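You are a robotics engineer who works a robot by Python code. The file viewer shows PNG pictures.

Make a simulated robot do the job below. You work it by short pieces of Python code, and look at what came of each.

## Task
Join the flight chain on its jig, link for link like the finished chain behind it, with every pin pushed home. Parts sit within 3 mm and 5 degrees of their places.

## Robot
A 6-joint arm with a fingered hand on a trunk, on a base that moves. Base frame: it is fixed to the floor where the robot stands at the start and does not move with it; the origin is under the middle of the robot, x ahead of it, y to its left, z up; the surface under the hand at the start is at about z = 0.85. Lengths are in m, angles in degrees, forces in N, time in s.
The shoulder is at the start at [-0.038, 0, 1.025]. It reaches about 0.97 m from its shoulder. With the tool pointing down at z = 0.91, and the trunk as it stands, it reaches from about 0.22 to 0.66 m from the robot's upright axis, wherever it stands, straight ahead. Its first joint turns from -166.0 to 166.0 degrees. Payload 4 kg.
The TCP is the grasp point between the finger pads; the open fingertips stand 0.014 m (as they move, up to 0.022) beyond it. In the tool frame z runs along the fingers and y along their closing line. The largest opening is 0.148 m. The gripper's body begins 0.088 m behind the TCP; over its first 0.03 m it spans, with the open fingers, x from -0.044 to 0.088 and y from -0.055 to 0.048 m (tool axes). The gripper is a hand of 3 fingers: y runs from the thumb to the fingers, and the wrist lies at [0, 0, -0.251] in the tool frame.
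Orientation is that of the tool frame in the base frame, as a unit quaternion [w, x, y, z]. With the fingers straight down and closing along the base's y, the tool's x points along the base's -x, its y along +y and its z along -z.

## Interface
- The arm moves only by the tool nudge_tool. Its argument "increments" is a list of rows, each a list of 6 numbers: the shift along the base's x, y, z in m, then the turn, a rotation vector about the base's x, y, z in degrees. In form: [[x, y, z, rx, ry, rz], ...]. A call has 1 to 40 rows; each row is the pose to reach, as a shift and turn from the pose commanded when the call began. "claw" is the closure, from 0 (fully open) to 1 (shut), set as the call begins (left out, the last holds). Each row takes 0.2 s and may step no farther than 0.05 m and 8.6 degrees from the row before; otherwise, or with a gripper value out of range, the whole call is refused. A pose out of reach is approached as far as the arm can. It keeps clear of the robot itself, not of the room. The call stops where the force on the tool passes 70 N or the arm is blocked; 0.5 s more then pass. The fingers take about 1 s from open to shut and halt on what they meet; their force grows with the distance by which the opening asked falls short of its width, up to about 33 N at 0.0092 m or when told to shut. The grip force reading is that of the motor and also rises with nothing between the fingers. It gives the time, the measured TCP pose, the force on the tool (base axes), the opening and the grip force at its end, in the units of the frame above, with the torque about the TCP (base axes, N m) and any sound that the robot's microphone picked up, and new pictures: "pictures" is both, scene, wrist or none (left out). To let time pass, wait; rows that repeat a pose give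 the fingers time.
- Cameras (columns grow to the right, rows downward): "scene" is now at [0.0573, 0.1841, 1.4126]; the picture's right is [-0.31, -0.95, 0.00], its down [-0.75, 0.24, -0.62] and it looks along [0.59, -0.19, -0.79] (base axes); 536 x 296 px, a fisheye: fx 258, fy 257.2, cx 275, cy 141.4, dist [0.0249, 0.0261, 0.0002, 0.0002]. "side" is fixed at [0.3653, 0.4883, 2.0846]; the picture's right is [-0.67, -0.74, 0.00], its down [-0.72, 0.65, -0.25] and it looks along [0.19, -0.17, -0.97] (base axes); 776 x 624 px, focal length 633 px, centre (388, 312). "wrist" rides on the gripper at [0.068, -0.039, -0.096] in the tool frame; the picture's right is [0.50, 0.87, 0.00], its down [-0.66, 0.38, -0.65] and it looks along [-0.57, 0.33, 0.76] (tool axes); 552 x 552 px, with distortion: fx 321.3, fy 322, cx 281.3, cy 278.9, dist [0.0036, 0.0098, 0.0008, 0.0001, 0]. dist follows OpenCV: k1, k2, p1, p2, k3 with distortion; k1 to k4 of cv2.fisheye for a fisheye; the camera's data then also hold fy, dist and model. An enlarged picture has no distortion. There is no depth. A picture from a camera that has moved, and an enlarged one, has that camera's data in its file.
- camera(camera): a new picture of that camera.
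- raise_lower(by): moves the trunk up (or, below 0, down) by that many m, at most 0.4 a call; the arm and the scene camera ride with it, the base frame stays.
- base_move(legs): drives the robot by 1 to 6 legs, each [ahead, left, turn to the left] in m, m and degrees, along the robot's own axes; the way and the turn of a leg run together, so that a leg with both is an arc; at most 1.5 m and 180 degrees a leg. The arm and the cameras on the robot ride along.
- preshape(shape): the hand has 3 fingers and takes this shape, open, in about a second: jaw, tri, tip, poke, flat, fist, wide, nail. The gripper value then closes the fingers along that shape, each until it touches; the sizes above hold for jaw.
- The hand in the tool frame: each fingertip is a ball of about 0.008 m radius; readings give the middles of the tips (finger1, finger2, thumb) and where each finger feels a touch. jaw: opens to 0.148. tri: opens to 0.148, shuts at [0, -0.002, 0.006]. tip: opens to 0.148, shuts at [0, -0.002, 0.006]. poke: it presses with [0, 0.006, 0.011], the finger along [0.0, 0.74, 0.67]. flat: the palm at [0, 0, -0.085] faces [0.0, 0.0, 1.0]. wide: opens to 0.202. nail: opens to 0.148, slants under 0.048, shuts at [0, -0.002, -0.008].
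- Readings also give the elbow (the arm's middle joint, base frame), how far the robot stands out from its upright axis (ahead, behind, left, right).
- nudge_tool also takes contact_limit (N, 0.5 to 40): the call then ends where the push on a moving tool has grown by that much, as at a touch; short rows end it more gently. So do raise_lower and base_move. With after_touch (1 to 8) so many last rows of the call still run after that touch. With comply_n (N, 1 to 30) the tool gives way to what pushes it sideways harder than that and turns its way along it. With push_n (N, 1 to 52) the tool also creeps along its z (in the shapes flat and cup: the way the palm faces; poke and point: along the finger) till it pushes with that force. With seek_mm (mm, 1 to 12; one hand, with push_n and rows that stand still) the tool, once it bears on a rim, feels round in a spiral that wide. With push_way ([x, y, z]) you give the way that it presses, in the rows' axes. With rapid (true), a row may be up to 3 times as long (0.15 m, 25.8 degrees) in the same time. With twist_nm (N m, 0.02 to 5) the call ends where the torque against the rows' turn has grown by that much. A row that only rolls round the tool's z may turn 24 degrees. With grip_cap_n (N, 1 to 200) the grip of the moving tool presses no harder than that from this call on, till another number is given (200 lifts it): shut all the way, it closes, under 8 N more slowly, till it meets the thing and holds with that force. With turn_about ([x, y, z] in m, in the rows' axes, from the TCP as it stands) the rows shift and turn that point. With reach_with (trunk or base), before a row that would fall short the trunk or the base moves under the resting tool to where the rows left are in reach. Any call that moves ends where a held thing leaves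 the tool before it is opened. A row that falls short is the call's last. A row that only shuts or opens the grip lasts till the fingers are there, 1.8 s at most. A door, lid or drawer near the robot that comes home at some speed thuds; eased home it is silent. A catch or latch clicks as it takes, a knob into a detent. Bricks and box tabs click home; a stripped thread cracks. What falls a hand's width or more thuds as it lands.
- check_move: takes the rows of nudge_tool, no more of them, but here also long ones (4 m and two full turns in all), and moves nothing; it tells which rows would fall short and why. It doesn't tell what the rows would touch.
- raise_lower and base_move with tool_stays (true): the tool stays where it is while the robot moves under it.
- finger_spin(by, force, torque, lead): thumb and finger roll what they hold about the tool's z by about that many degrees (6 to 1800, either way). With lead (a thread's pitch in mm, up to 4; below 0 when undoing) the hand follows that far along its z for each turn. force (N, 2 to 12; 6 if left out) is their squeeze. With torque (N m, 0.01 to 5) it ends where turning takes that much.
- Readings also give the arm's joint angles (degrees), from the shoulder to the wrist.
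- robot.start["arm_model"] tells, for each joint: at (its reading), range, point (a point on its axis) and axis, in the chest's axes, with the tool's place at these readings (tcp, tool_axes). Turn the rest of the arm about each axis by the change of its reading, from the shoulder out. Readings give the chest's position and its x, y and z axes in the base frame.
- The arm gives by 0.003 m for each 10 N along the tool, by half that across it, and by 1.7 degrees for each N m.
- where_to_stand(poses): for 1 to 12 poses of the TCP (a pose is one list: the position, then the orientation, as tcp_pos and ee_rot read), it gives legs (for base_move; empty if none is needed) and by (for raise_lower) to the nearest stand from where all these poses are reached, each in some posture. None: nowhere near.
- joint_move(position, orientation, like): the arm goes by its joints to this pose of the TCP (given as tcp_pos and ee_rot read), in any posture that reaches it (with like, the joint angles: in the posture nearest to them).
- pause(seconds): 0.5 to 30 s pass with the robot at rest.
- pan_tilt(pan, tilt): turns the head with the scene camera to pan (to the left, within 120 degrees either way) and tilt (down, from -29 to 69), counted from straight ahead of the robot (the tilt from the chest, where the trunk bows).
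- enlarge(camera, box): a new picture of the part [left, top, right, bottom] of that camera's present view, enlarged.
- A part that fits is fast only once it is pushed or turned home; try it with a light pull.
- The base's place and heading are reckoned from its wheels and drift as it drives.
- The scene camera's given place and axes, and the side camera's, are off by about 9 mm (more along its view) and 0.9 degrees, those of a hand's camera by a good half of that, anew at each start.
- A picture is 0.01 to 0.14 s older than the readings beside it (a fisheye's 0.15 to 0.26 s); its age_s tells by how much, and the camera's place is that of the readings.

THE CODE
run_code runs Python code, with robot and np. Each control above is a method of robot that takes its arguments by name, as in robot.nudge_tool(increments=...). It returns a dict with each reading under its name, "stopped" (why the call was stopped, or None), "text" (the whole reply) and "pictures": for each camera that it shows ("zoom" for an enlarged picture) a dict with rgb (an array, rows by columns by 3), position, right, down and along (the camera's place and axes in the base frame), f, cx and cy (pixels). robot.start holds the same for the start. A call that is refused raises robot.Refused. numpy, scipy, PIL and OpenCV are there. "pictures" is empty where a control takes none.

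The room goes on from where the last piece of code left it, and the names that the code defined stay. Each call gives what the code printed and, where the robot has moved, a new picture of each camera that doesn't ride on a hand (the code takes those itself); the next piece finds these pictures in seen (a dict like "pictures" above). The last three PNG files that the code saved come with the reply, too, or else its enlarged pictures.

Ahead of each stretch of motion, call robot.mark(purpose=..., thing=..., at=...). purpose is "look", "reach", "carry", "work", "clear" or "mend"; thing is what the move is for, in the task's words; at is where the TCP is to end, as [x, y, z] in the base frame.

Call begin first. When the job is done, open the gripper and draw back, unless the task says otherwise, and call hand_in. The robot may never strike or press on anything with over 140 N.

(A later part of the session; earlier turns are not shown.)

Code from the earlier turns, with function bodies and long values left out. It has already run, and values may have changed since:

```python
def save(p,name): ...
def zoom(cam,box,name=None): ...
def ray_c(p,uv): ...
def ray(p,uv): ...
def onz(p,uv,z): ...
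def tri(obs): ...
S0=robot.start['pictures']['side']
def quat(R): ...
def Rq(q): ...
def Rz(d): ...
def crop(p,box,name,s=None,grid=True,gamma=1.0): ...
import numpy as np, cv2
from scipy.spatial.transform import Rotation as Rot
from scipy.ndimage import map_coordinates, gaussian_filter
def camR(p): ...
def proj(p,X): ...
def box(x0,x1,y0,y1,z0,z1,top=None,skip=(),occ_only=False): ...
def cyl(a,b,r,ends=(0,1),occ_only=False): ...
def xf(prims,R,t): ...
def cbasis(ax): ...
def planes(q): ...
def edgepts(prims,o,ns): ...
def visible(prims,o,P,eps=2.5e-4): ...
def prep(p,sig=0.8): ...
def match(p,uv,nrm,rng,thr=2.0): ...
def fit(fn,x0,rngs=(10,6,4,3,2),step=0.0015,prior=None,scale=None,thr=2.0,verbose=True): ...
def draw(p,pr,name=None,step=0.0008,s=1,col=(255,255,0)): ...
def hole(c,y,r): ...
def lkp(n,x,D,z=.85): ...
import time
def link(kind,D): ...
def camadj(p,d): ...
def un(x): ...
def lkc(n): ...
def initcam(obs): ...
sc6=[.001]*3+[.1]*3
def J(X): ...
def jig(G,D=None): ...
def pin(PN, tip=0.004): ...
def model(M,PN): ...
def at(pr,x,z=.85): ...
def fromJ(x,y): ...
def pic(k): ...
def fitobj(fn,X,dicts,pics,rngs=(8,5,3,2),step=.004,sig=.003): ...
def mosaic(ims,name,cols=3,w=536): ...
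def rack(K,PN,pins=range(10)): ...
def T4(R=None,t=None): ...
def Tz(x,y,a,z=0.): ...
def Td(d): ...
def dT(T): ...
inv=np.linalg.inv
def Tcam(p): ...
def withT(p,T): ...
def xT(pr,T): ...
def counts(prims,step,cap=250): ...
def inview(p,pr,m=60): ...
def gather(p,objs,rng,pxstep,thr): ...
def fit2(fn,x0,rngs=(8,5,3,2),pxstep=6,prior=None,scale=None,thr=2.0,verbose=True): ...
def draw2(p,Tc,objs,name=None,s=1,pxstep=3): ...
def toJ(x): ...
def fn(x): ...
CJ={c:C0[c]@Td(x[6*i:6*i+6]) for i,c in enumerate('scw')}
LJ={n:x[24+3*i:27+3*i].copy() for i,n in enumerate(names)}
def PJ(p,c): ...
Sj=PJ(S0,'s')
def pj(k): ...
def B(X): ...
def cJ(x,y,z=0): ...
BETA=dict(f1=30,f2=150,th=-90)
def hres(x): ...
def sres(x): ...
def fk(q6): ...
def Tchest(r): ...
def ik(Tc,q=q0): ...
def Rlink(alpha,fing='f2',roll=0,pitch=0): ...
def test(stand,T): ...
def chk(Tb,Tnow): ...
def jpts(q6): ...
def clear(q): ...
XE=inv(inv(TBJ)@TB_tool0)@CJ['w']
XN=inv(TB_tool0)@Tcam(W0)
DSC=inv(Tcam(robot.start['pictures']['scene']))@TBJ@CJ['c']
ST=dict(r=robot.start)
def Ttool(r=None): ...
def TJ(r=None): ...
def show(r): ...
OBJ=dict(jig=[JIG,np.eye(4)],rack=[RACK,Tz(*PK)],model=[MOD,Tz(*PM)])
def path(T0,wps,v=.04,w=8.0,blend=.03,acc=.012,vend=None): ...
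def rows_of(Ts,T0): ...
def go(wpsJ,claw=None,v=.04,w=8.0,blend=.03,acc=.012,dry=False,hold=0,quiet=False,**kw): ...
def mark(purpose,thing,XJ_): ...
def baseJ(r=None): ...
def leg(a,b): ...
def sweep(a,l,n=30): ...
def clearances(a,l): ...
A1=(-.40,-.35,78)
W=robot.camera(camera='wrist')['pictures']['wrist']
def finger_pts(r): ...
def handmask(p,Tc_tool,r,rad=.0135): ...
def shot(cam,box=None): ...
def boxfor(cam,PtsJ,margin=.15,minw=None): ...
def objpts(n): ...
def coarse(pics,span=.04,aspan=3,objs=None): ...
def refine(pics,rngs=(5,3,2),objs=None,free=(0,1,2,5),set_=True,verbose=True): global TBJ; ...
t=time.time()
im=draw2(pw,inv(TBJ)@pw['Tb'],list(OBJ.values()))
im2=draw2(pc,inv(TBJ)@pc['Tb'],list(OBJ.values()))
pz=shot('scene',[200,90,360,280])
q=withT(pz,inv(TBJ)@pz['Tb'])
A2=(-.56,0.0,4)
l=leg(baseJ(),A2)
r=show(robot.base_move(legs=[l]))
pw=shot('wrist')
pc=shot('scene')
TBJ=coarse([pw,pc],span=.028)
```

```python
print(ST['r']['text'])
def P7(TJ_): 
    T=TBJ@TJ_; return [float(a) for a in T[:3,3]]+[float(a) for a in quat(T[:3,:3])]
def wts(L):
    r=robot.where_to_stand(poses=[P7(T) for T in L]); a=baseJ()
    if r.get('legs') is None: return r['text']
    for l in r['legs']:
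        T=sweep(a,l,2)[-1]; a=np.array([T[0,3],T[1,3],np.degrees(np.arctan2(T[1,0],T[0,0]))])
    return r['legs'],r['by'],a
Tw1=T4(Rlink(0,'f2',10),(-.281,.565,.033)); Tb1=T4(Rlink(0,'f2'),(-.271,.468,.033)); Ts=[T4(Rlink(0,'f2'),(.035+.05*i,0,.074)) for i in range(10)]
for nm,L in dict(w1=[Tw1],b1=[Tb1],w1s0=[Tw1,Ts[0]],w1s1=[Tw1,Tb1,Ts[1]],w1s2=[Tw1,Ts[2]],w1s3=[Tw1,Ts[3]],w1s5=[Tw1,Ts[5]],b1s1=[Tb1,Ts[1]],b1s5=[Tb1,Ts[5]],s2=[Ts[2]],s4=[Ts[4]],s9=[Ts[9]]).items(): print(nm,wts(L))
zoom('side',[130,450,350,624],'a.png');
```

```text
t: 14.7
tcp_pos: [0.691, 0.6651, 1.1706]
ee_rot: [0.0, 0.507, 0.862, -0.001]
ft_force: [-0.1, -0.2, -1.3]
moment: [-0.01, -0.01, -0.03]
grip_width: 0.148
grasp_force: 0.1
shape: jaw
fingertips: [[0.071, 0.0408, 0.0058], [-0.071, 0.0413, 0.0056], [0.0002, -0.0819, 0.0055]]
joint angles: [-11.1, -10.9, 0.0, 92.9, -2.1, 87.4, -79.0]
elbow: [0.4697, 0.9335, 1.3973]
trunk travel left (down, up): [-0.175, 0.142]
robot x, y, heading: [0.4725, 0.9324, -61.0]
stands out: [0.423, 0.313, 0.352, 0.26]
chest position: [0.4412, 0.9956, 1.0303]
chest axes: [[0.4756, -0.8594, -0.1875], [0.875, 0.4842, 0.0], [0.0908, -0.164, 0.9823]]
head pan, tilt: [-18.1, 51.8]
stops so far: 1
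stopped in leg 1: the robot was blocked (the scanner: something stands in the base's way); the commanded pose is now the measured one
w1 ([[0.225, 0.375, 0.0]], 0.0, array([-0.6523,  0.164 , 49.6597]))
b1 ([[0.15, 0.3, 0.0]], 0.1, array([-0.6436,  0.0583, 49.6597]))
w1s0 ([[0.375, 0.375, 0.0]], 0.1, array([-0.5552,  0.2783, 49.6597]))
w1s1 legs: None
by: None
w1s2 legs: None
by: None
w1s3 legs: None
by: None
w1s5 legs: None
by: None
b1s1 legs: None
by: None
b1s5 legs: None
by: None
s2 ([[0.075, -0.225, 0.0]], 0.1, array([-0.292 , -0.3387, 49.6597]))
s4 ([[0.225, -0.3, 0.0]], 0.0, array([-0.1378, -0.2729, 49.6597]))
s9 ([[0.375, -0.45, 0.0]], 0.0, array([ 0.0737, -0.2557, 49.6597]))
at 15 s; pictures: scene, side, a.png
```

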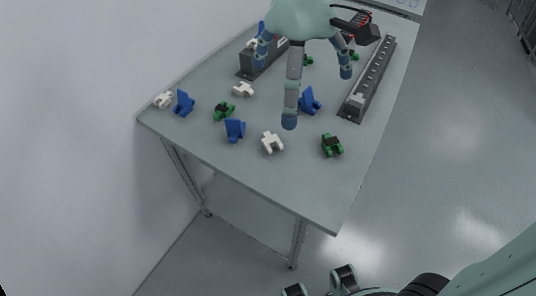

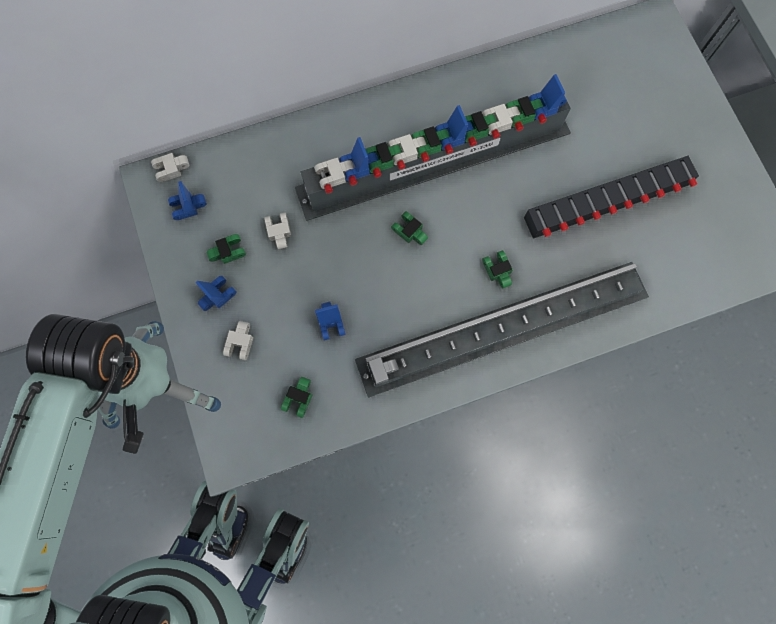

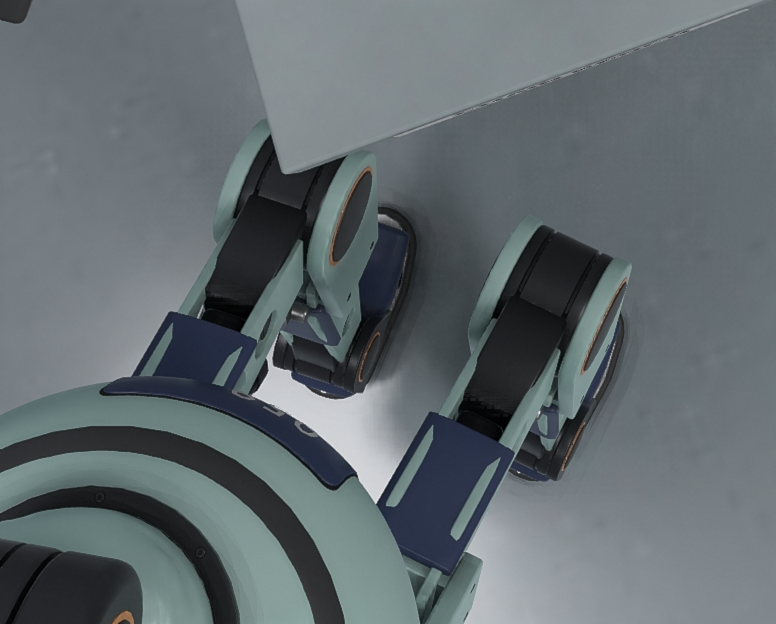

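```python
q=withT(pz,None) if False else None
mark('reach','white link in the far left corner',[-.281,.565,.033])
r=show(robot.raise_lower(by=0.1)); print(r['chest position'],r['chest axes'],r['stands out'],r['trunk travel left (down, up)'],baseJ())
TC1=inv(Tz(*r['robot x, y, heading']))@Tchest(r); print(TC1)
pts=[baseJ(),(-.675,-.12,30),(-.675,.09,12),(-.535,.225,8)]
for a,b in zip(pts[:-1],pts[1:]):
    l=leg(a,b); print(np.round(l,3),min(np.linalg.norm(T[:2,3]-[-.356,-.018]) for T in sweep(a,l)[1:]).round(3),clearances(a,l))
TC0=TC1
for stand in [(-.535,.225,8)]:
    for nm,X,roll in [('w1',(-.281,.565,.033),10),('w1up',(-.281,.54,.14),10),('b1',(-.271,.468,.033),0),('b1up',(-.271,.468,.16),0),('s1',(.085,0,.074),0),('s1up',(.085,0,.14),0)]:
        q,e=test(stand,T4(Rlink(0,'f2',roll),X)); print('  ',nm,q,e,clear(q))
```

```text
t 16.5 stopped: None | J pos [-340.3   46.7  421. ] zaxis [ 0.002 -0.    -1.   ] F_J [-0.   0.3  0.5] w 0.148 gf 0.0
   tips r [81.9 82.1 81.9] z [5.8 5.6 5.5] q [-10.7, -9.9, 0.0, 95.3, -1.4, 87.1, -79.3] {'stops so far': 1}
[0.447, 0.9845, 1.1278] [[0.48, -0.8673, -0.1317], [0.875, 0.4842, -0.0001], [0.0638, -0.1152, 0.9913]] [0.421, 0.279, 0.353, 0.26] [-0.275, 0.042] [-0.5122 -0.2503 49.6597]
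[[ 0.9913  0.0007  0.1317 -0.0578]
 [-0.0007  1.     -0.      0.0029]
 [-0.1317 -0.0001  0.9913  1.1278]
 [ 0.      0.      0.      1.    ]]
[ -0.042   0.205 -19.66 ] 0.281 (np.float64(0.121), np.float64(0.097))
[  0.076   0.197 -18.   ] 0.327 (np.float64(0.207), np.float64(0.108))
[ 0.161  0.109 -4.   ] 0.3 (np.float64(0.075), np.float64(0.067))
   w1 [-39.  26. 123.   7.  18. -20.] 0.0 (np.float64(0.166), np.float64(0.187))
   w1up [-38.  10. 124.   4.  33. -19.] 0.0 (np.float64(0.14), np.float64(0.188))
   b1 [-32.  22. 129. -10.  23. -11.] 0.0 (np.float64(0.171), np.float64(0.193))
   b1up [-34.   6. 124.  -6.  44. -14.] 0.0 (np.float64(0.148), np.float64(0.192))
   s1 [ 27.  56.  49.   4.  69. -81.] 0.0 (np.float64(0.42), np.float64(0.197))
   s1up [ 28.  53.  45.   4.  76. -81.] 0.0 (np.float64(0.414), np.float64(0.197))
at 16 s; pictures: scene, side
```

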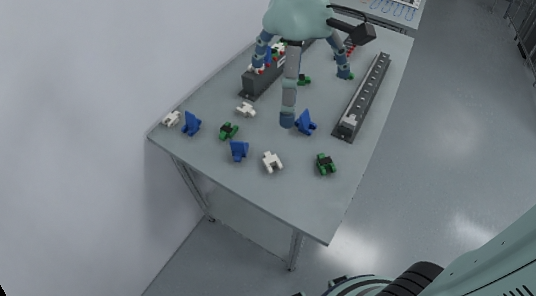

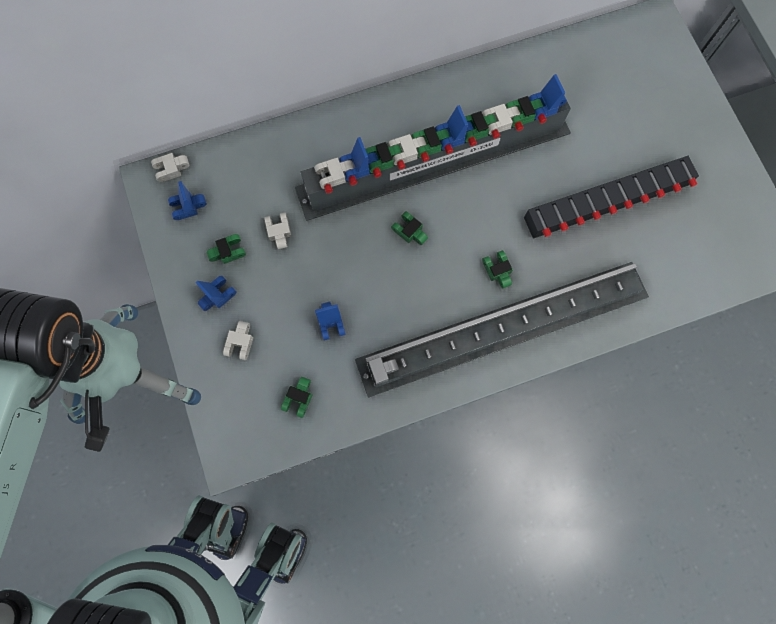

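```python
pts=[baseJ(),(-.675,-.12,30),(-.675,.10,12),(-.537,.228,8)]
legs=[leg(a,b) for a,b in zip(pts[:-1],pts[1:])]
mark('reach','white link in the far left corner',[-.281,.565,.033])
r=show(robot.base_move(legs=legs)); print(baseJ())
pw=shot('wrist'); pc=shot('scene')
TBJ=coarse([pw,pc],span=.028); refine([pw,pc],rngs=(3,2,1.5)); print(baseJ(),TBJ[2,3])
draw2(pw,inv(TBJ)@pw['Tb'],list(OBJ.values()),'a.png',s=2);
```

```text
t 22.4 stopped: None | J pos [-219.8  347.   420.8] zaxis [ 0.  0. -1.] F_J [ 0.4  0.7 -0.3] w 0.148 gf 0.1
   tips r [81.9 82.1 81.9] z [5.8 5.6 5.5] q [-10.7, -9.9, 0.0, 95.2, -1.4, 87.2, -79.3] {'stops so far': 1}
[-0.5504  0.2369  9.2597]
coarse [ 0.008 -0.012 -0.5  ] 3515.0 2205.0
fit [(1052, 1151, 0.43), (1065, 1186, 0.4)] score 0.66
refine [-0.0021  0.0014  0.0003 -0.2586] sd [0.0001 0.0001 0.0002 0.0193]
[-0.5459  0.2307  8.5011] 0.849463103583522
at 22 s; pictures: scene, side, a.png
```

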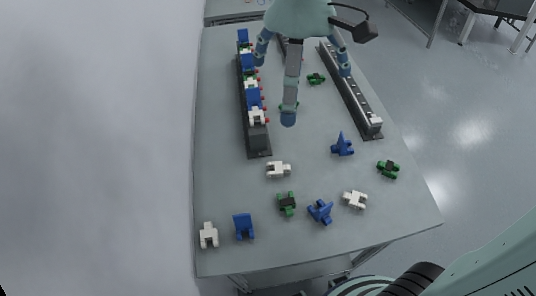

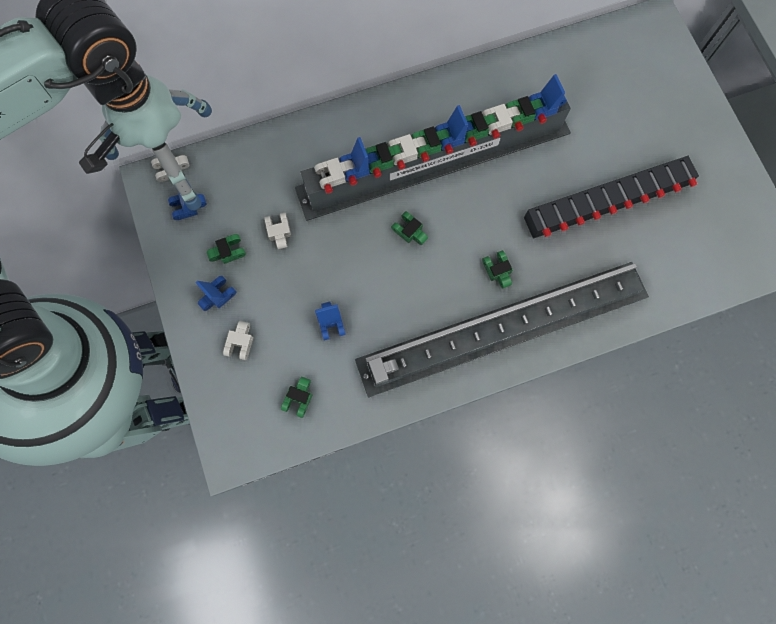

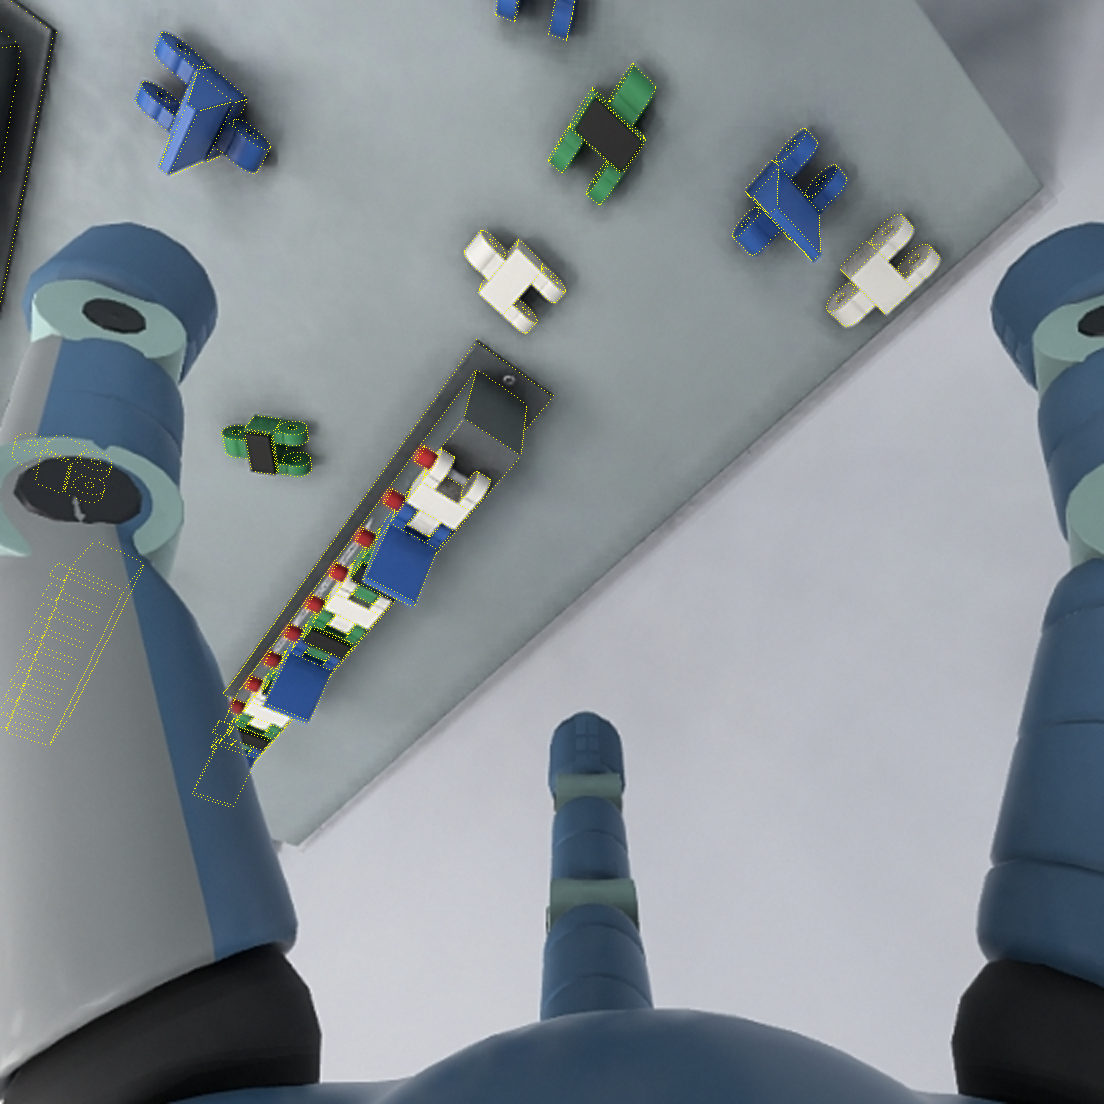

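```python
CAL=[dict(p=pw,T=inv(TBJ)@pw['Tb'])]
mark('reach','white link',[-.281,.565,.033])
R=Rlink(LJ['w1'][2],'f2',10)
r=go([T4(R,(-.281,.545,.125))],claw=.55,hold=1)
print(r['fingertips'],r['chest position'])
pw=shot('wrist'); draw2(pw,inv(TBJ)@pw['Tb'],list(OBJ.values()),'a.png',s=2)
c=TJ()[:3,3]
pz=shot('scene',boxfor('scene',[c+[0,0,.12],c-[0,0,.12],c+[0,.08,0],c-[0,.08,0]])); save(pz,'b.png')
ps=shot('side',boxfor('side',[c+[0,0,.12],c-[0,0,.12],c+[.08,.08,0],c-[.08,.08,0]])); save(ps,'c.png')
```

```text
t 25.2 stopped: None | J pos [-282.2  545.3  124.5] zaxis [-0.005  0.171 -0.985] F_J [-0.3  0.1  1. ] w 0.0669 gf 0.0
   tips r [41.6 41.8 41.8] z [6.2 6.3 5.4] q [-37.0, 12.2, 0.0, 123.2, 4.9, 31.7, -20.6] {"joints allow a turn about the tool's z of": [190.0, -150.0], 'stops so far': 1}
[[0.0361, 0.0206, 0.0062], [-0.0361, 0.021, 0.0063], [0.0003, -0.0418, 0.0054]] [0.9498, 0.8476, 1.1285]
at 25 s; pictures: scene, side, a.png, b.png, c.png
```

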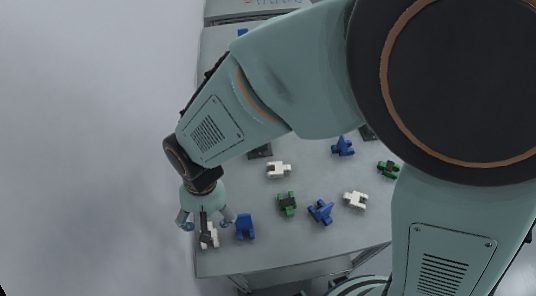

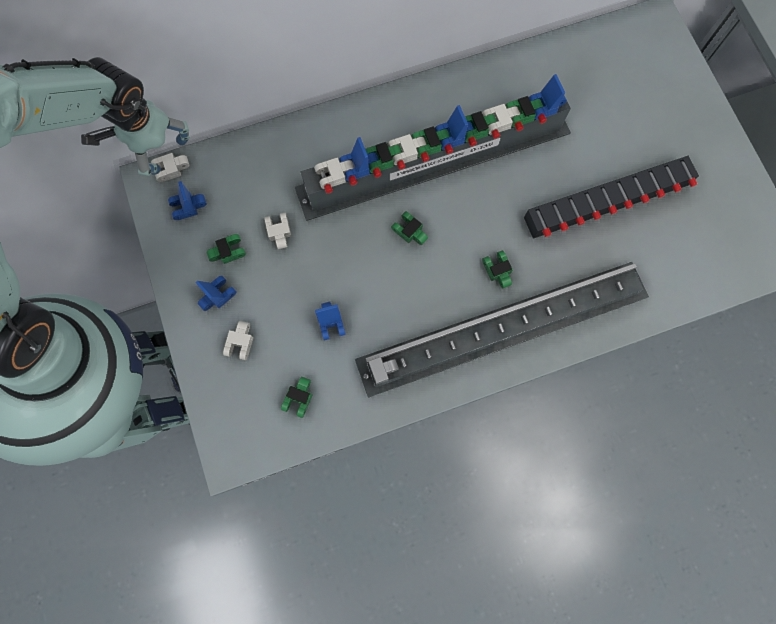

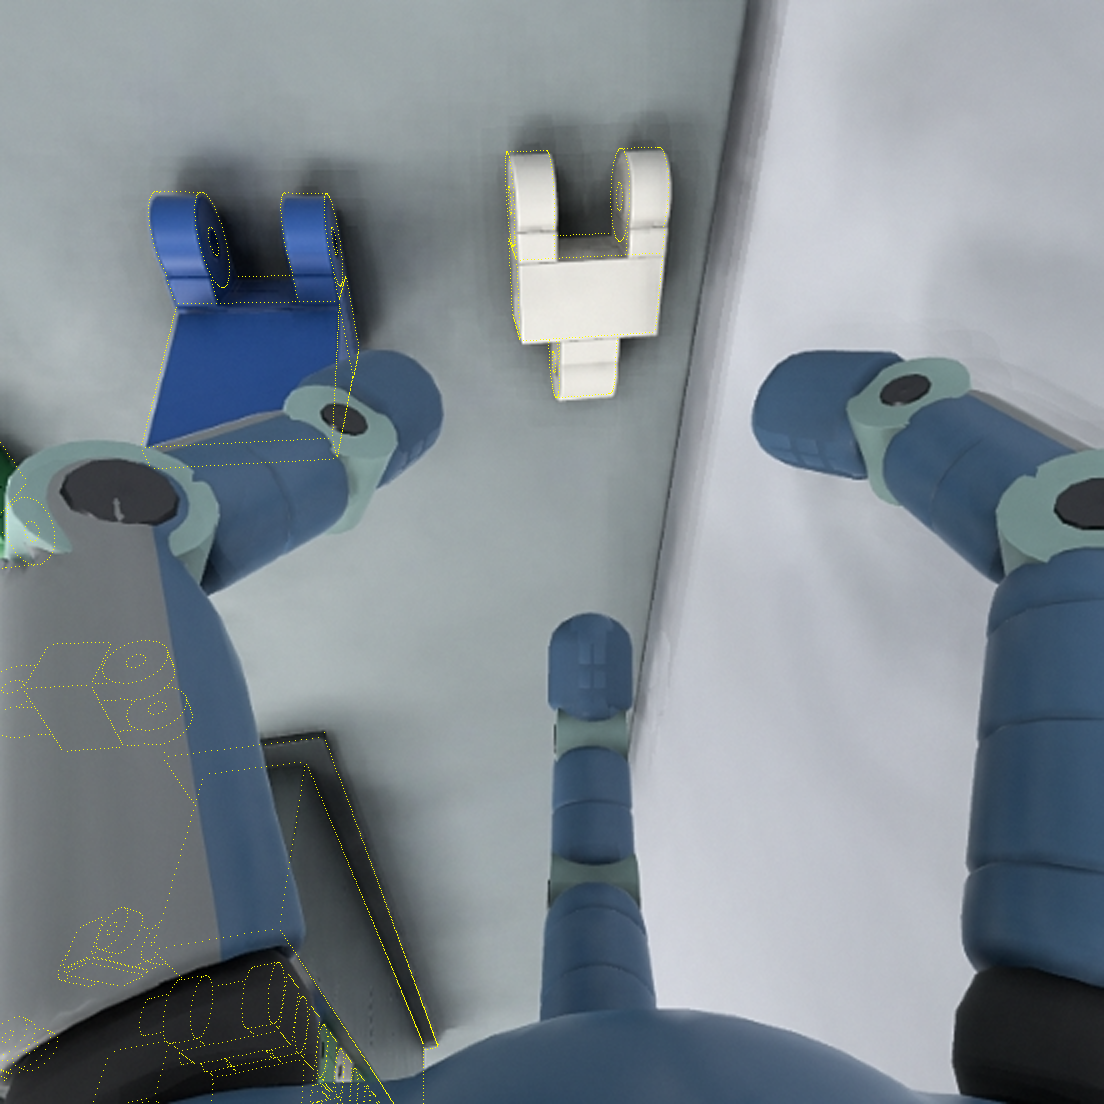

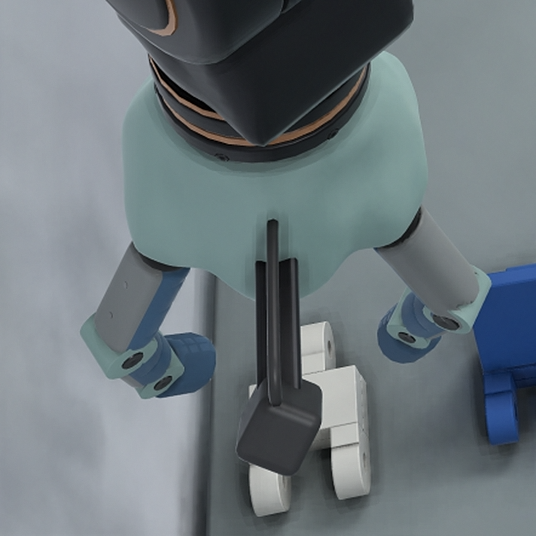

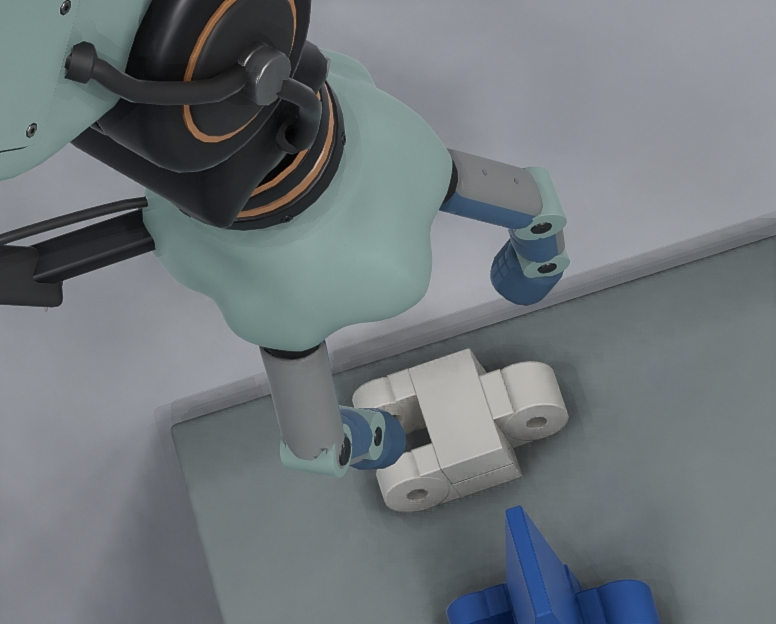

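```python
im=S0['rgb'].astype(float).mean(2); ys=[]
for u in range(4,140,12):
    v0=int(352-u*49/150); col=im[v0-7:v0+8,u-1:u+2].mean(1); g=-np.diff(col); j=g.argmax(); 
    w=np.clip(g[max(j-2,0):j+3],0,None); v=v0-7+(np.arange(max(j-2,0),max(j-2,0)+len(w))*w).sum()/w.sum()+1
    ys.append(onz(Sj,(u+.5,v),-.849)[:2])
print(np.array(ys).T); print(im[338:356,20].round())
pz2=shot('scene',[150,230,215,296]); save(pz2,'b.png')
# knuckle caps: thumb and finger1 seen by the wrist camera, thumb and finger2 by the side camera
Tt=TJ()
def capfit(o,d,f,s,w):
    b=np.radians(BETA[f]); n=np.array([-np.sin(b),np.cos(b),0]); X=o+d*(s*w-o@n)/(d@n); return np.array([X@[np.cos(b),np.sin(b),0],X[2]])*1000
q=withT(pw,XE)
for f,s,w,uv in [('th',1,.0088,(120/2,491/2)),('th',1,.0083,(344/2,418/2)),('f1',-1,.0083,(905/2,389/2))]: print(f,capfit(*ray(q,uv),f,s,w))
q=withT(ps,inv(Tt)@CJ['s'])
for f,s,w,uv in [('f2',1,.0088,(541,229)),('f2',1,.0083,(547,268)),('th',-1,.0088,(345,451)),('th',-1,.0083,(378,436))]: print('side',f,capfit(*ray(q,uv),f,s,w))
q=withT(pz,inv(Ttool())@pz['Tb'])
for f,s,w,uv in [('f1',-1,.0088,(133,360)),('f1',-1,.0083,(163,383)),('th',1,.0088,(448,324)),('th',1,.0083,(408,338))]: print('scene',f,capfit(*ray(q,uv),f,s,w))
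```

```text
[[-1.1459 -1.1054 -1.0647 -1.024  -0.9831 -0.9422 -0.9009 -0.8597 -0.8183 -0.7767 -0.735  -0.6931]
 [ 0.6179  0.6177  0.618   0.6175  0.6175  0.6172  0.6174  0.6172  0.6171  0.6173  0.6171  0.6173]]
[130. 132. 131. 131. 130. 126. 121. 120.  84.  89.  92.  93.  99. 104. 102. 103. 103. 105.]
th [ 62.9407 -45.6029]
th [ 47.6824 -15.2831]
f1 [ 55.4583 -13.5046]
side f2 [ 60.847  -46.0384]
side f2 [ 54.5943 -13.8491]
side th [ 62.9362 -46.4303]
side th [ 48.7127 -17.7561]
scene f1 [ 59.7713 -37.0901]
scene f1 [53.3264 -3.7468]
scene th [ 67.283  -42.6826]
scene th [ 52.2721 -14.2183]
at 25 s; pictures: b.png
```

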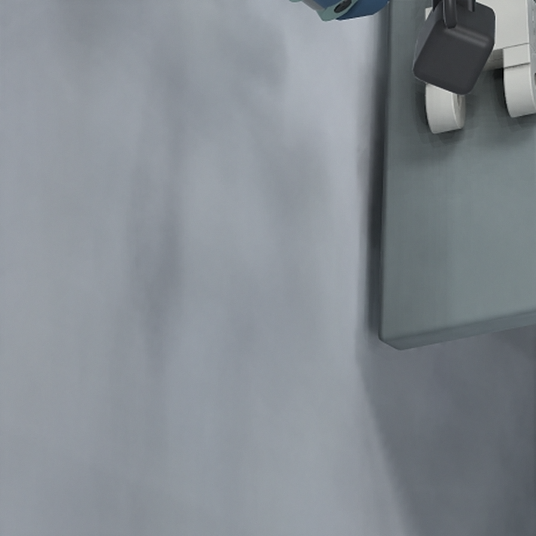

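```python
def finger_pts(r):
    out=[]
    for i,tip in enumerate(r['fingertips']):
        tip=np.array(tip); rr=np.hypot(*tip[:2]); u=np.r_[tip[:2]/rr,0]
        pip=np.interp(rr,[.008,.042,.082],[.050,.062,.0665]); dip=np.interp(rr,[.008,.042,.082],[.022,.048 if i==2 else .055,.078])
        P=[u*.036+[0,0,-.090],u*pip+[0,0,-.0455],u*dip+[0,0,tip[2]-.020],tip+u*.002]
        out.append(np.vstack([np.linspace(P[i],P[i+1],14) for i in range(3)]))
    return out
def wz(n,margin=.1): return shot('wrist',boxfor('wrist',objpts(n),margin))
def fitlink(n,pics,rngs=(8,5,3,2),free=(0,1,5),set_=True,others=True,verbose=True):
    free=list(free); T0=OBJ[n][1]
    rest=[(o[0],o[1],False) for k,o in OBJ.items() if k!=n] if others else []
    def A(x):
        d=np.zeros(6); d[free]=x; return T0@Td(d)
    Tc=[CJ['s'] if p['cam']=='side' else inv(TBJ)@p['Tb'] for p in pics]
    x=fit2(lambda x:[(p,c,[(OBJ[n][0],A(x))]+rest) for p,c in zip(pics,Tc)],np.zeros(len(free)),rngs=rngs,pxstep=5,scale=np.array(sc6)[free],verbose=verbose)
    T=A(x)
    if verbose: print(n,'moved by',(x*np.where(np.array(free)<3,1000,1)).round(2),'->',(T[:3,3]*1000).round(1),Rot.from_matrix(T[:3,:3]).as_euler('xyz',degrees=True).round(2))
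    if set_: OBJ[n][1]=T
    return T
pw=shot('wrist'); p1=wz('w1'); p2=wz('b1')
old=TBJ.copy(); refine([pw,p1,p2],rngs=(6,4,2)); print(dT(inv(old)@TBJ),TBJ[2,3],TJ()[:3,3])
refine([pw,p1,p2],rngs=(3,2),free=range(6),set_=False)
fitlink('w1',[p1],free=(0,1,2,5),set_=False)
mosaic([draw2(p,inv(TBJ)@p['Tb'],list(OBJ.values())) for p in (p1,p2)],'a.png',cols=2,w=552)
```

```text
fit [(420, 436, 0.38), (627, 664, 0.43), (296, 311, 0.46)] score 0.73
refine [-0.0006 -0.0005 -0.0013  0.0071] sd [0.     0.     0.0001 0.0135]
[ 0.0005  0.0004  0.0013  0.      0.     -0.0071] 0.8507862140055185 [-0.2828  0.5448  0.1232]
fit [(422, 435, 0.39), (634, 664, 0.44), (300, 310, 0.47)] score 0.74
refine [ 0.      0.      0.0001  0.1924 -0.1165  0.0299] sd [0.     0.     0.0001 0.0482 0.0491 0.0164]
fit [(630, 663, 0.39)] score 0.79
w1 moved by [ 0.08  0.06 -0.44 -0.08] -> [-291.   564.7   -0.4] [0.   0.   1.24]
at 25 s; pictures: a.png
```

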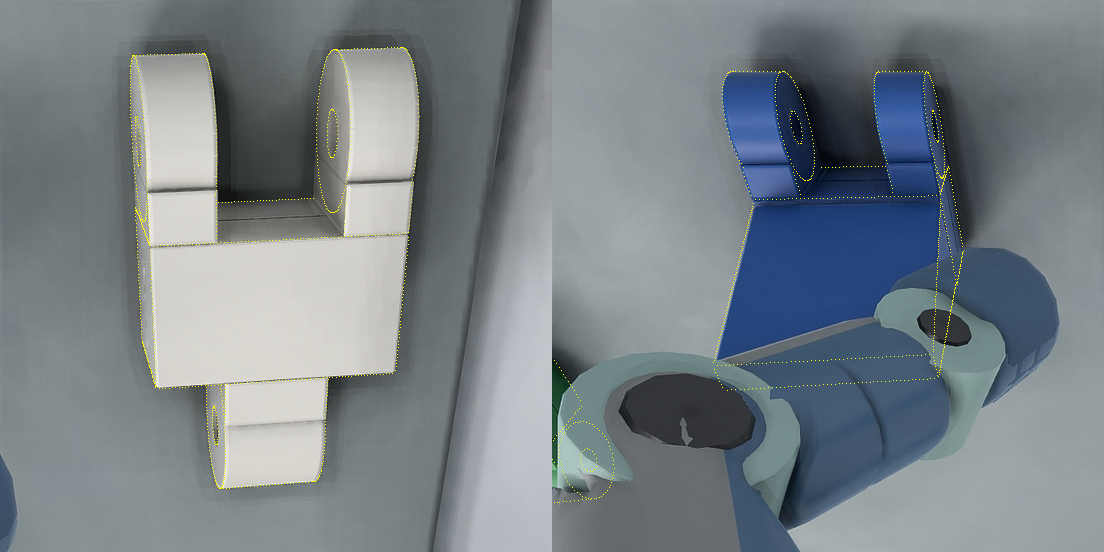

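```python
def clawr(r): return 1-(2*r-.0168)/.148
def tipT(f,r): b=np.radians(BETA[f]); return np.array([r*np.cos(b),r*np.sin(b),.006])
def byfar(Bf,roll,r=.039,al=1.3):
    R=Rlink(al,'f2',roll); return T4(R,np.array(Bf)-R@tipT('f1',r))
def tipsJ(r=None):
    r=r or ST['r']; T=TJ(r); return np.array(r['fingertips'])@T[:3,:3].T+T[:3,3]
mark('reach','white link',byfar((-.293,.5952,.028),13.5)[:3,3])
r=go([byfar((-.293,.591,.046),13.5)],claw=clawr(.039),v=.03)
print(tipsJ()*1000)
pw=shot('wrist'); p1=wz('w1')
refine([pw,p1],rngs=(5,3,2)); print(tipsJ()*1000,TBJ[2,3])
draw2(pw,inv(TBJ)@pw['Tb'],list(OBJ.values()),'a.png',s=2)
c=TJ()[:3,3]
pz=shot('scene',boxfor('scene',[c+[0,0,.1],c-[0,0,.04],c+[0,.08,0],c-[0,.08,0]])); save(pz,'b.png')
```

```text
t 26.6 stopped: None | J pos [-272.4  556.8   44.3] zaxis [-0.008  0.234 -0.972] F_J [ 0.2 -1.1  0.6] w 0.0615 gf 0.1
   tips r [38.2 38.4 39.4] z [6.4 5.2 6.6] q [-34.6, 23.1, 0.0, 124.3, 18.8, 18.4, -36.4] {"joints allow a turn about the tool's z of": [210.0, -130.0], 'stops so far': 1}
[[-292.3628  589.9672   45.8819]
 [-234.103   559.4158   39.3012]
 [-291.0899  524.5393   29.9   ]]
fit [(365, 391, 0.38), (632, 671, 0.41)] score 0.76
refine [-0.0003 -0.0002  0.0004  0.0177] sd [0.     0.     0.     0.0247]
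[[-292.624   589.7407   46.2686]
 [-234.3548  559.2073   39.6878]
 [-291.3308  524.3132   30.2867]] 0.8503995713426074
at 27 s; pictures: scene, side, a.png, b.png
```

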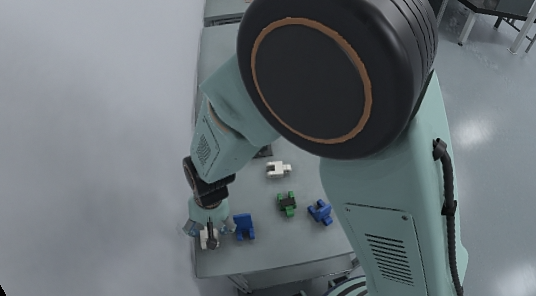

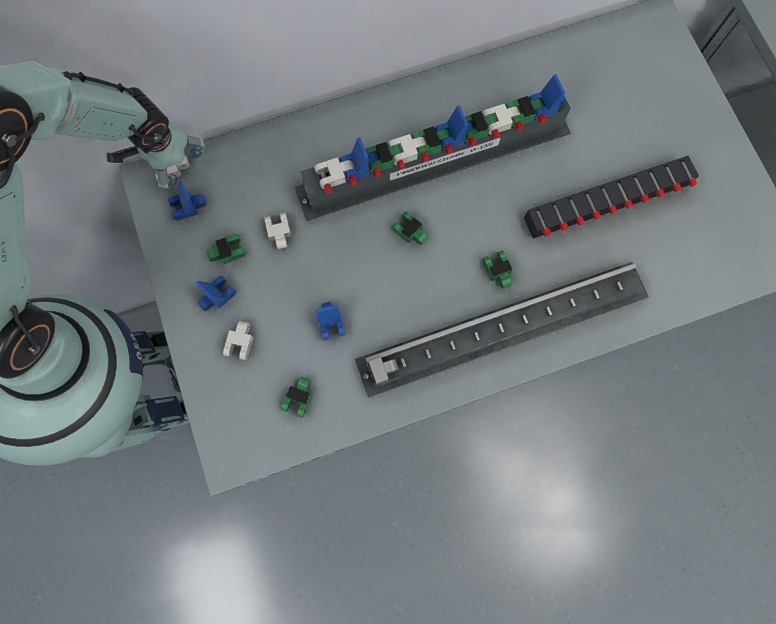

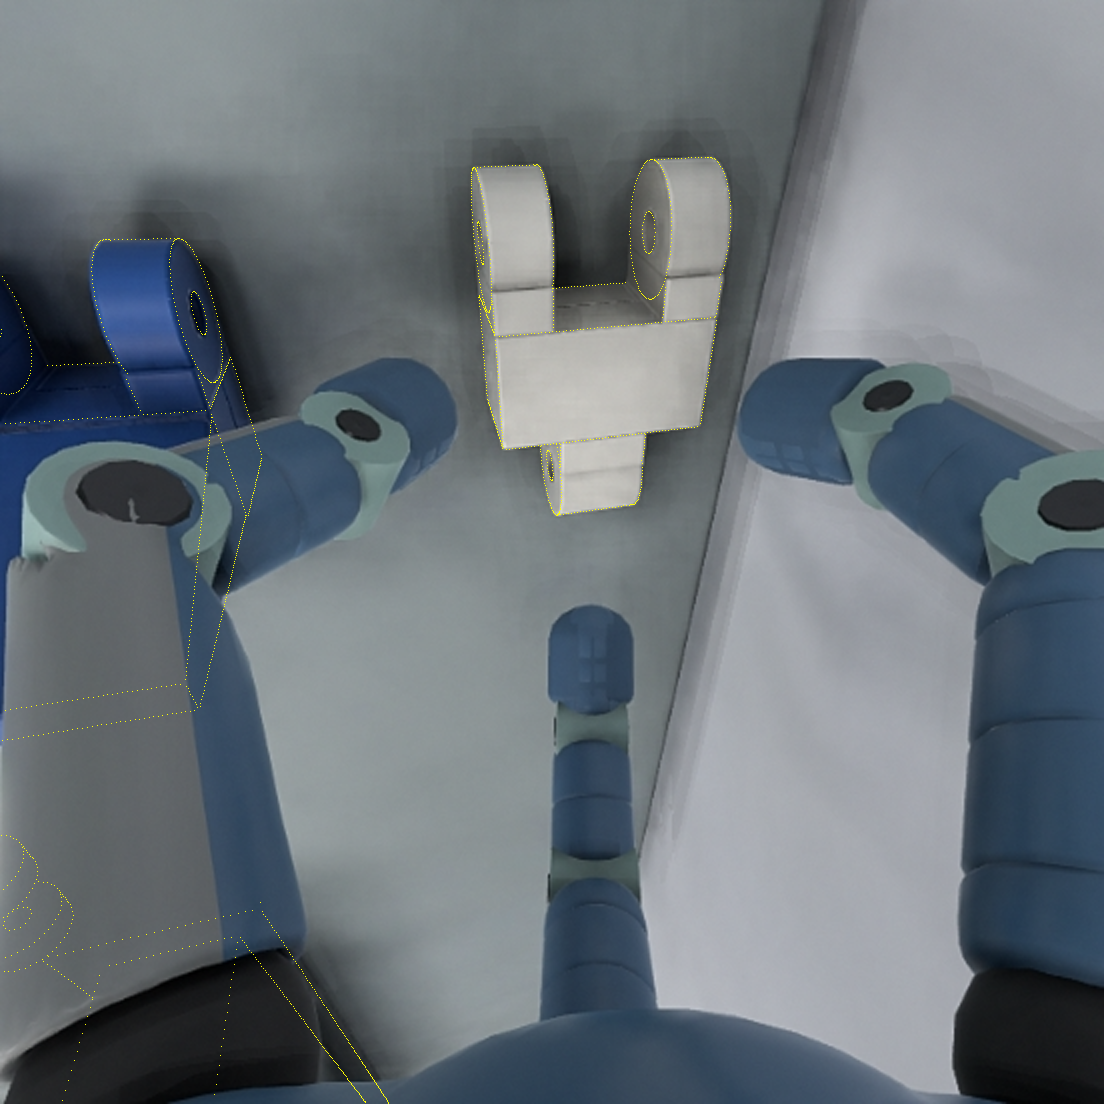

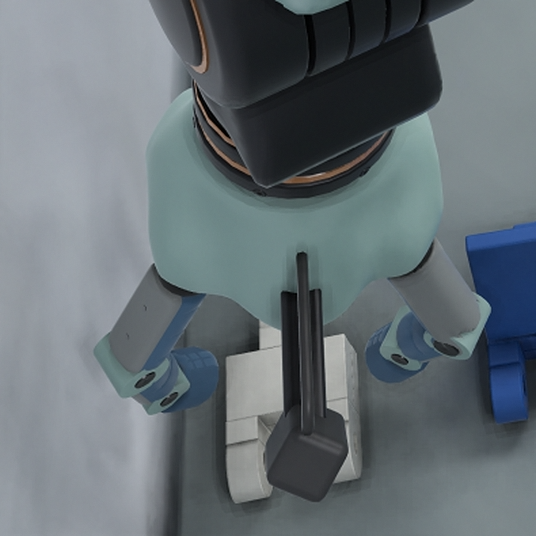

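```python
def byfar(Bf,roll,al=1.3):
    R=Rlink(al,'f2',roll); return T4(R,np.array(Bf)-R@np.array(ST['r']['fingertips'][0]))
W_=[byfar((-.293,.595,.038),13.5),byfar((-.293,.595,.028),13.5),byfar((-.293,.5832,.0265),10)]
mark('work','white link, slid away from the wall',W_[-1][:3,3])
r=go(W_,v=.005,blend=.002,acc=.003,contact_limit=5)
print(tipsJ()*1000); print(r['text'][-400:])
pw=shot('wrist'); ps=shot('side',boxfor('side',objpts('w1')))
OBJ['w1'][1]=Tz(-.291,.554,1.3)
p1=wz('w1',.3); fitlink('w1',[pw],rngs=(12,8,4,2)); fitlink('w1',[p1],rngs=(6,3,2))
draw2(pw,inv(TBJ)@pw['Tb'],list(OBJ.values()),'a.png',s=2);
```

```text
t 28.6 stopped: None | J pos [-273.2  549.5   27.9] zaxis [-0.005  0.174 -0.985] F_J [0.  0.8 0.5] w 0.0616 gf 0.0
   tips r [38.9 38.4 39.4] z [5.5 5.2 6.6] q [-35.5, 25.6, 0.0, 123.5, 9.7, 18.1, -26.7] {'touch': [[0.0304, 0.0137, 0.0091], None, None], "joints allow a turn about the tool's z of": [200.0, -140.0], 'stops so far': 1}
[[-293.1081  583.317    28.3951]
 [-234.8418  551.5449   22.8076]
 [-292.0339  516.5118   15.4595]]
elbow: [1.0149, 0.598, 1.4217]
joints allow a turn about the tool's z of: [200.0, -140.0]
trunk travel left (down, up): [-0.274, 0.042]
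robot x, y, heading: [0.942, 0.796, -101.4]
stands out: [0.388, 0.278, 0.352, 0.26]
chest position: [0.9498, 0.8477, 1.1285]
chest axes: [[-0.1977, -0.9712, -0.1329], [0.9799, -0.1995, 0.0], [-0.0265, -0.1302, 0.9911]]
head pan, tilt: [-18.1, 51.8]
stops so far: 1
fit [(291, 303, 0.41)] score 0.75
w1 moved by [0.59 2.56 1.15] -> [-290.5  556.6    0. ] [0.   0.   2.45]
fit [(518, 542, 0.49)] score 0.60
w1 moved by [-0.05 -0.29  0.07] -> [-290.5  556.3    0. ] [0.   0.   2.52]
at 29 s; pictures: scene, side, a.png
```

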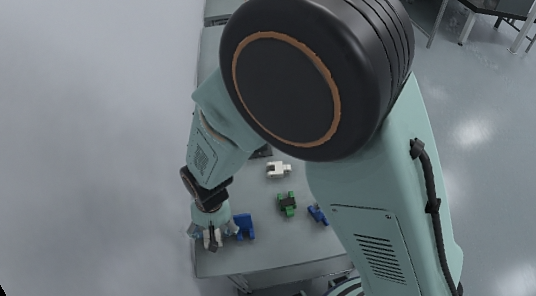

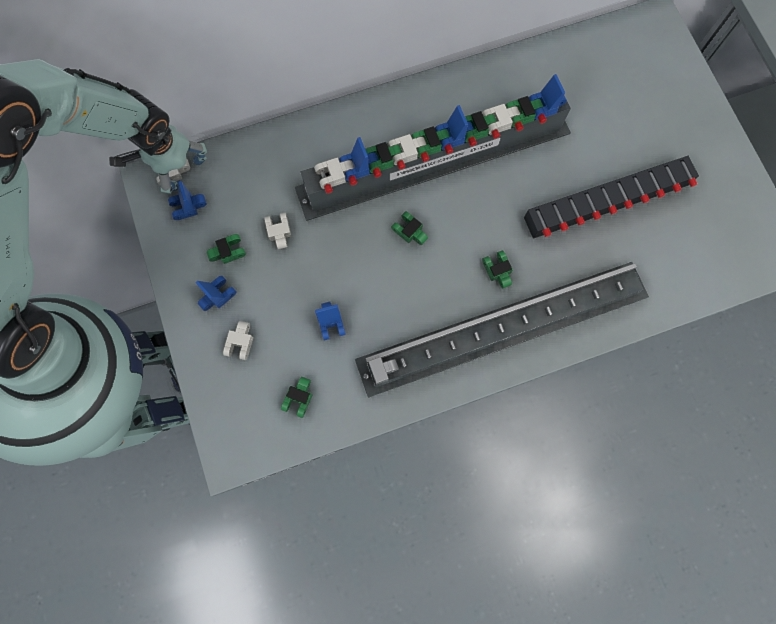

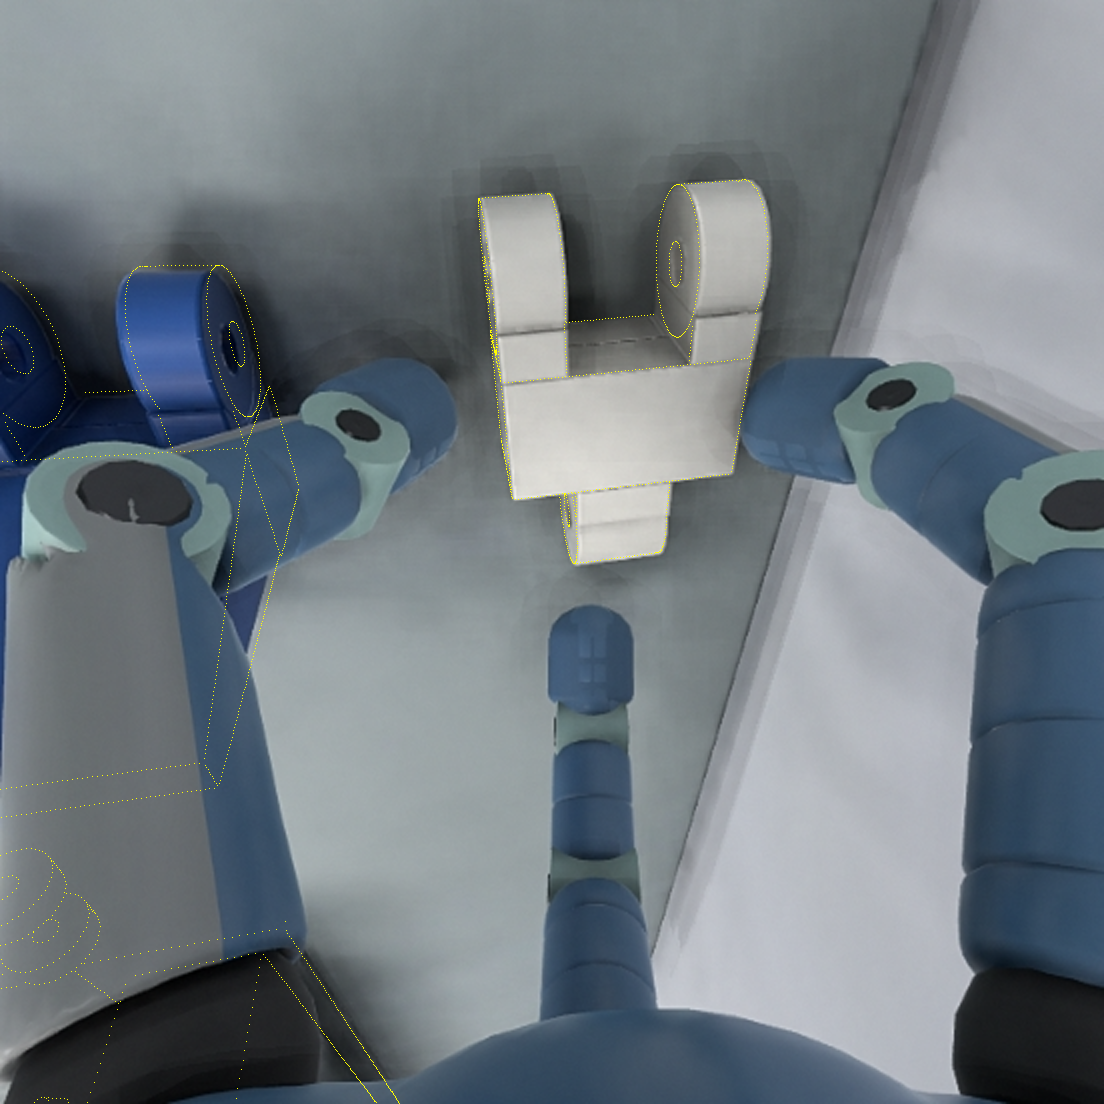

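```python
ps=shot('side',boxfor('side',np.vstack([objpts('b1'),objpts('w1')])))
fitlink('b1',[ps],set_=False,rngs=(5,3,2)); 
p2=wz('b1'); fitlink('b1',[pw,p2],set_=False)
draw2(ps,CJ['s'],list(OBJ.values()),'a.png');
print(TJ()@np.r_[ST['r']['touch'][0],1])
```

```text
fit [(440, 472, 0.39)] score 0.76
b1 moved by [-0.04  0.05 -0.02] -> [-280.9  468.2    0. ] [ 0.   0.  -0.7]
fit [(81, 86, 0.53), (81, 87, 0.43)] score 0.71
b1 moved by [ 1.28 -1.09  0.88] -> [-279.6  467.1    0. ] [0.  0.  0.2]
[-0.2932  0.5773  0.0237  1.    ]
at 29 s; pictures: a.png
```

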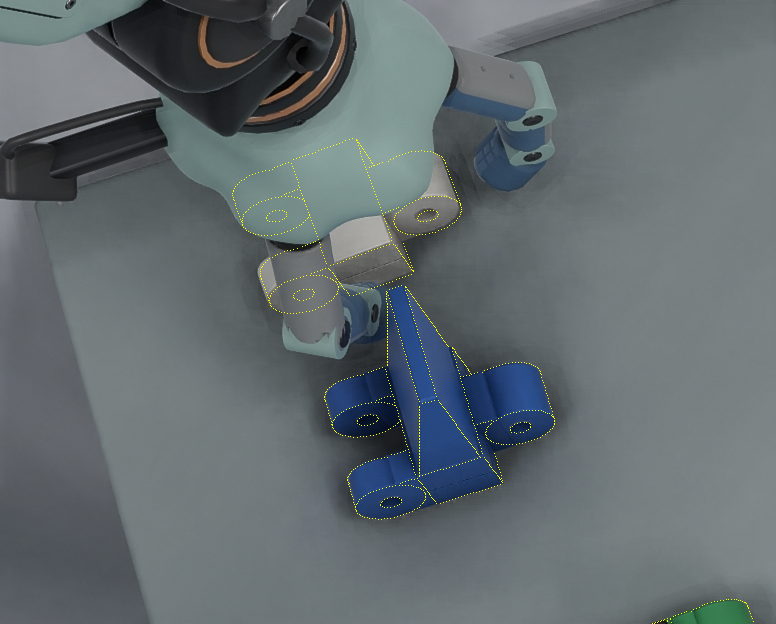

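```python
def graspT(Tl,fing='f2',roll=3,zb=.019,xc=.0095,dy=0,pitch=0):
    R=Rlink(0,fing,roll,pitch); return Tl@T4(R,np.array([xc,dy,zb])-R@[0,0,.006])
Tg=graspT(OBJ['w1'][1],roll=8,zb=.0175,dy=-.0015)
mark('reach','white link',Tg[:3,3])
r=go([Tg],v=.005,acc=.003,contact_limit=5); print(tipsJ()*1000)
p1=wz('w1',.2); fitlink('w1',[p1],rngs=(8,4,2))
print('hand in link',(inv(OBJ['w1'][1])@TJ())[:3,3]*1000, (tipsJ()-OBJ['w1'][1][:3,3])@OBJ['w1'][1][:3,:3]*1000)
```

```text
t 29.7 stopped: None | J pos [-280.6  552.7   23.5] zaxis [-0.005  0.139 -0.99 ] F_J [ 0.6 -0.1  0.1] w 0.0616 gf 0.0
   tips r [38.9 38.4 39.4] z [5.5 5.2 6.6] q [-37.4, 26.5, 0.0, 122.7, 3.6, 19.2, -20.7] {"joints allow a turn about the tool's z of": [190.0, -150.0], 'stops so far': 1}
[[-301.47    586.0154   22.724 ]
 [-242.3455  555.6541   18.4649]
 [-298.5411  518.847    12.1767]]
fit [(490, 507, 0.48)] score 0.61
w1 moved by [-0.25 -1.38  0.46] -> [-290.7  554.9    0. ] [0.   0.   2.97]
hand in link [ 9.9392 -2.7012 23.5004] [[ -9.1379  31.6329  22.724 ]
 [ 48.3312  -1.7558  18.4649]
 [ -9.6988 -35.597   12.1767]]
at 30 s; pictures: scene, side, 153_zoom.png
```

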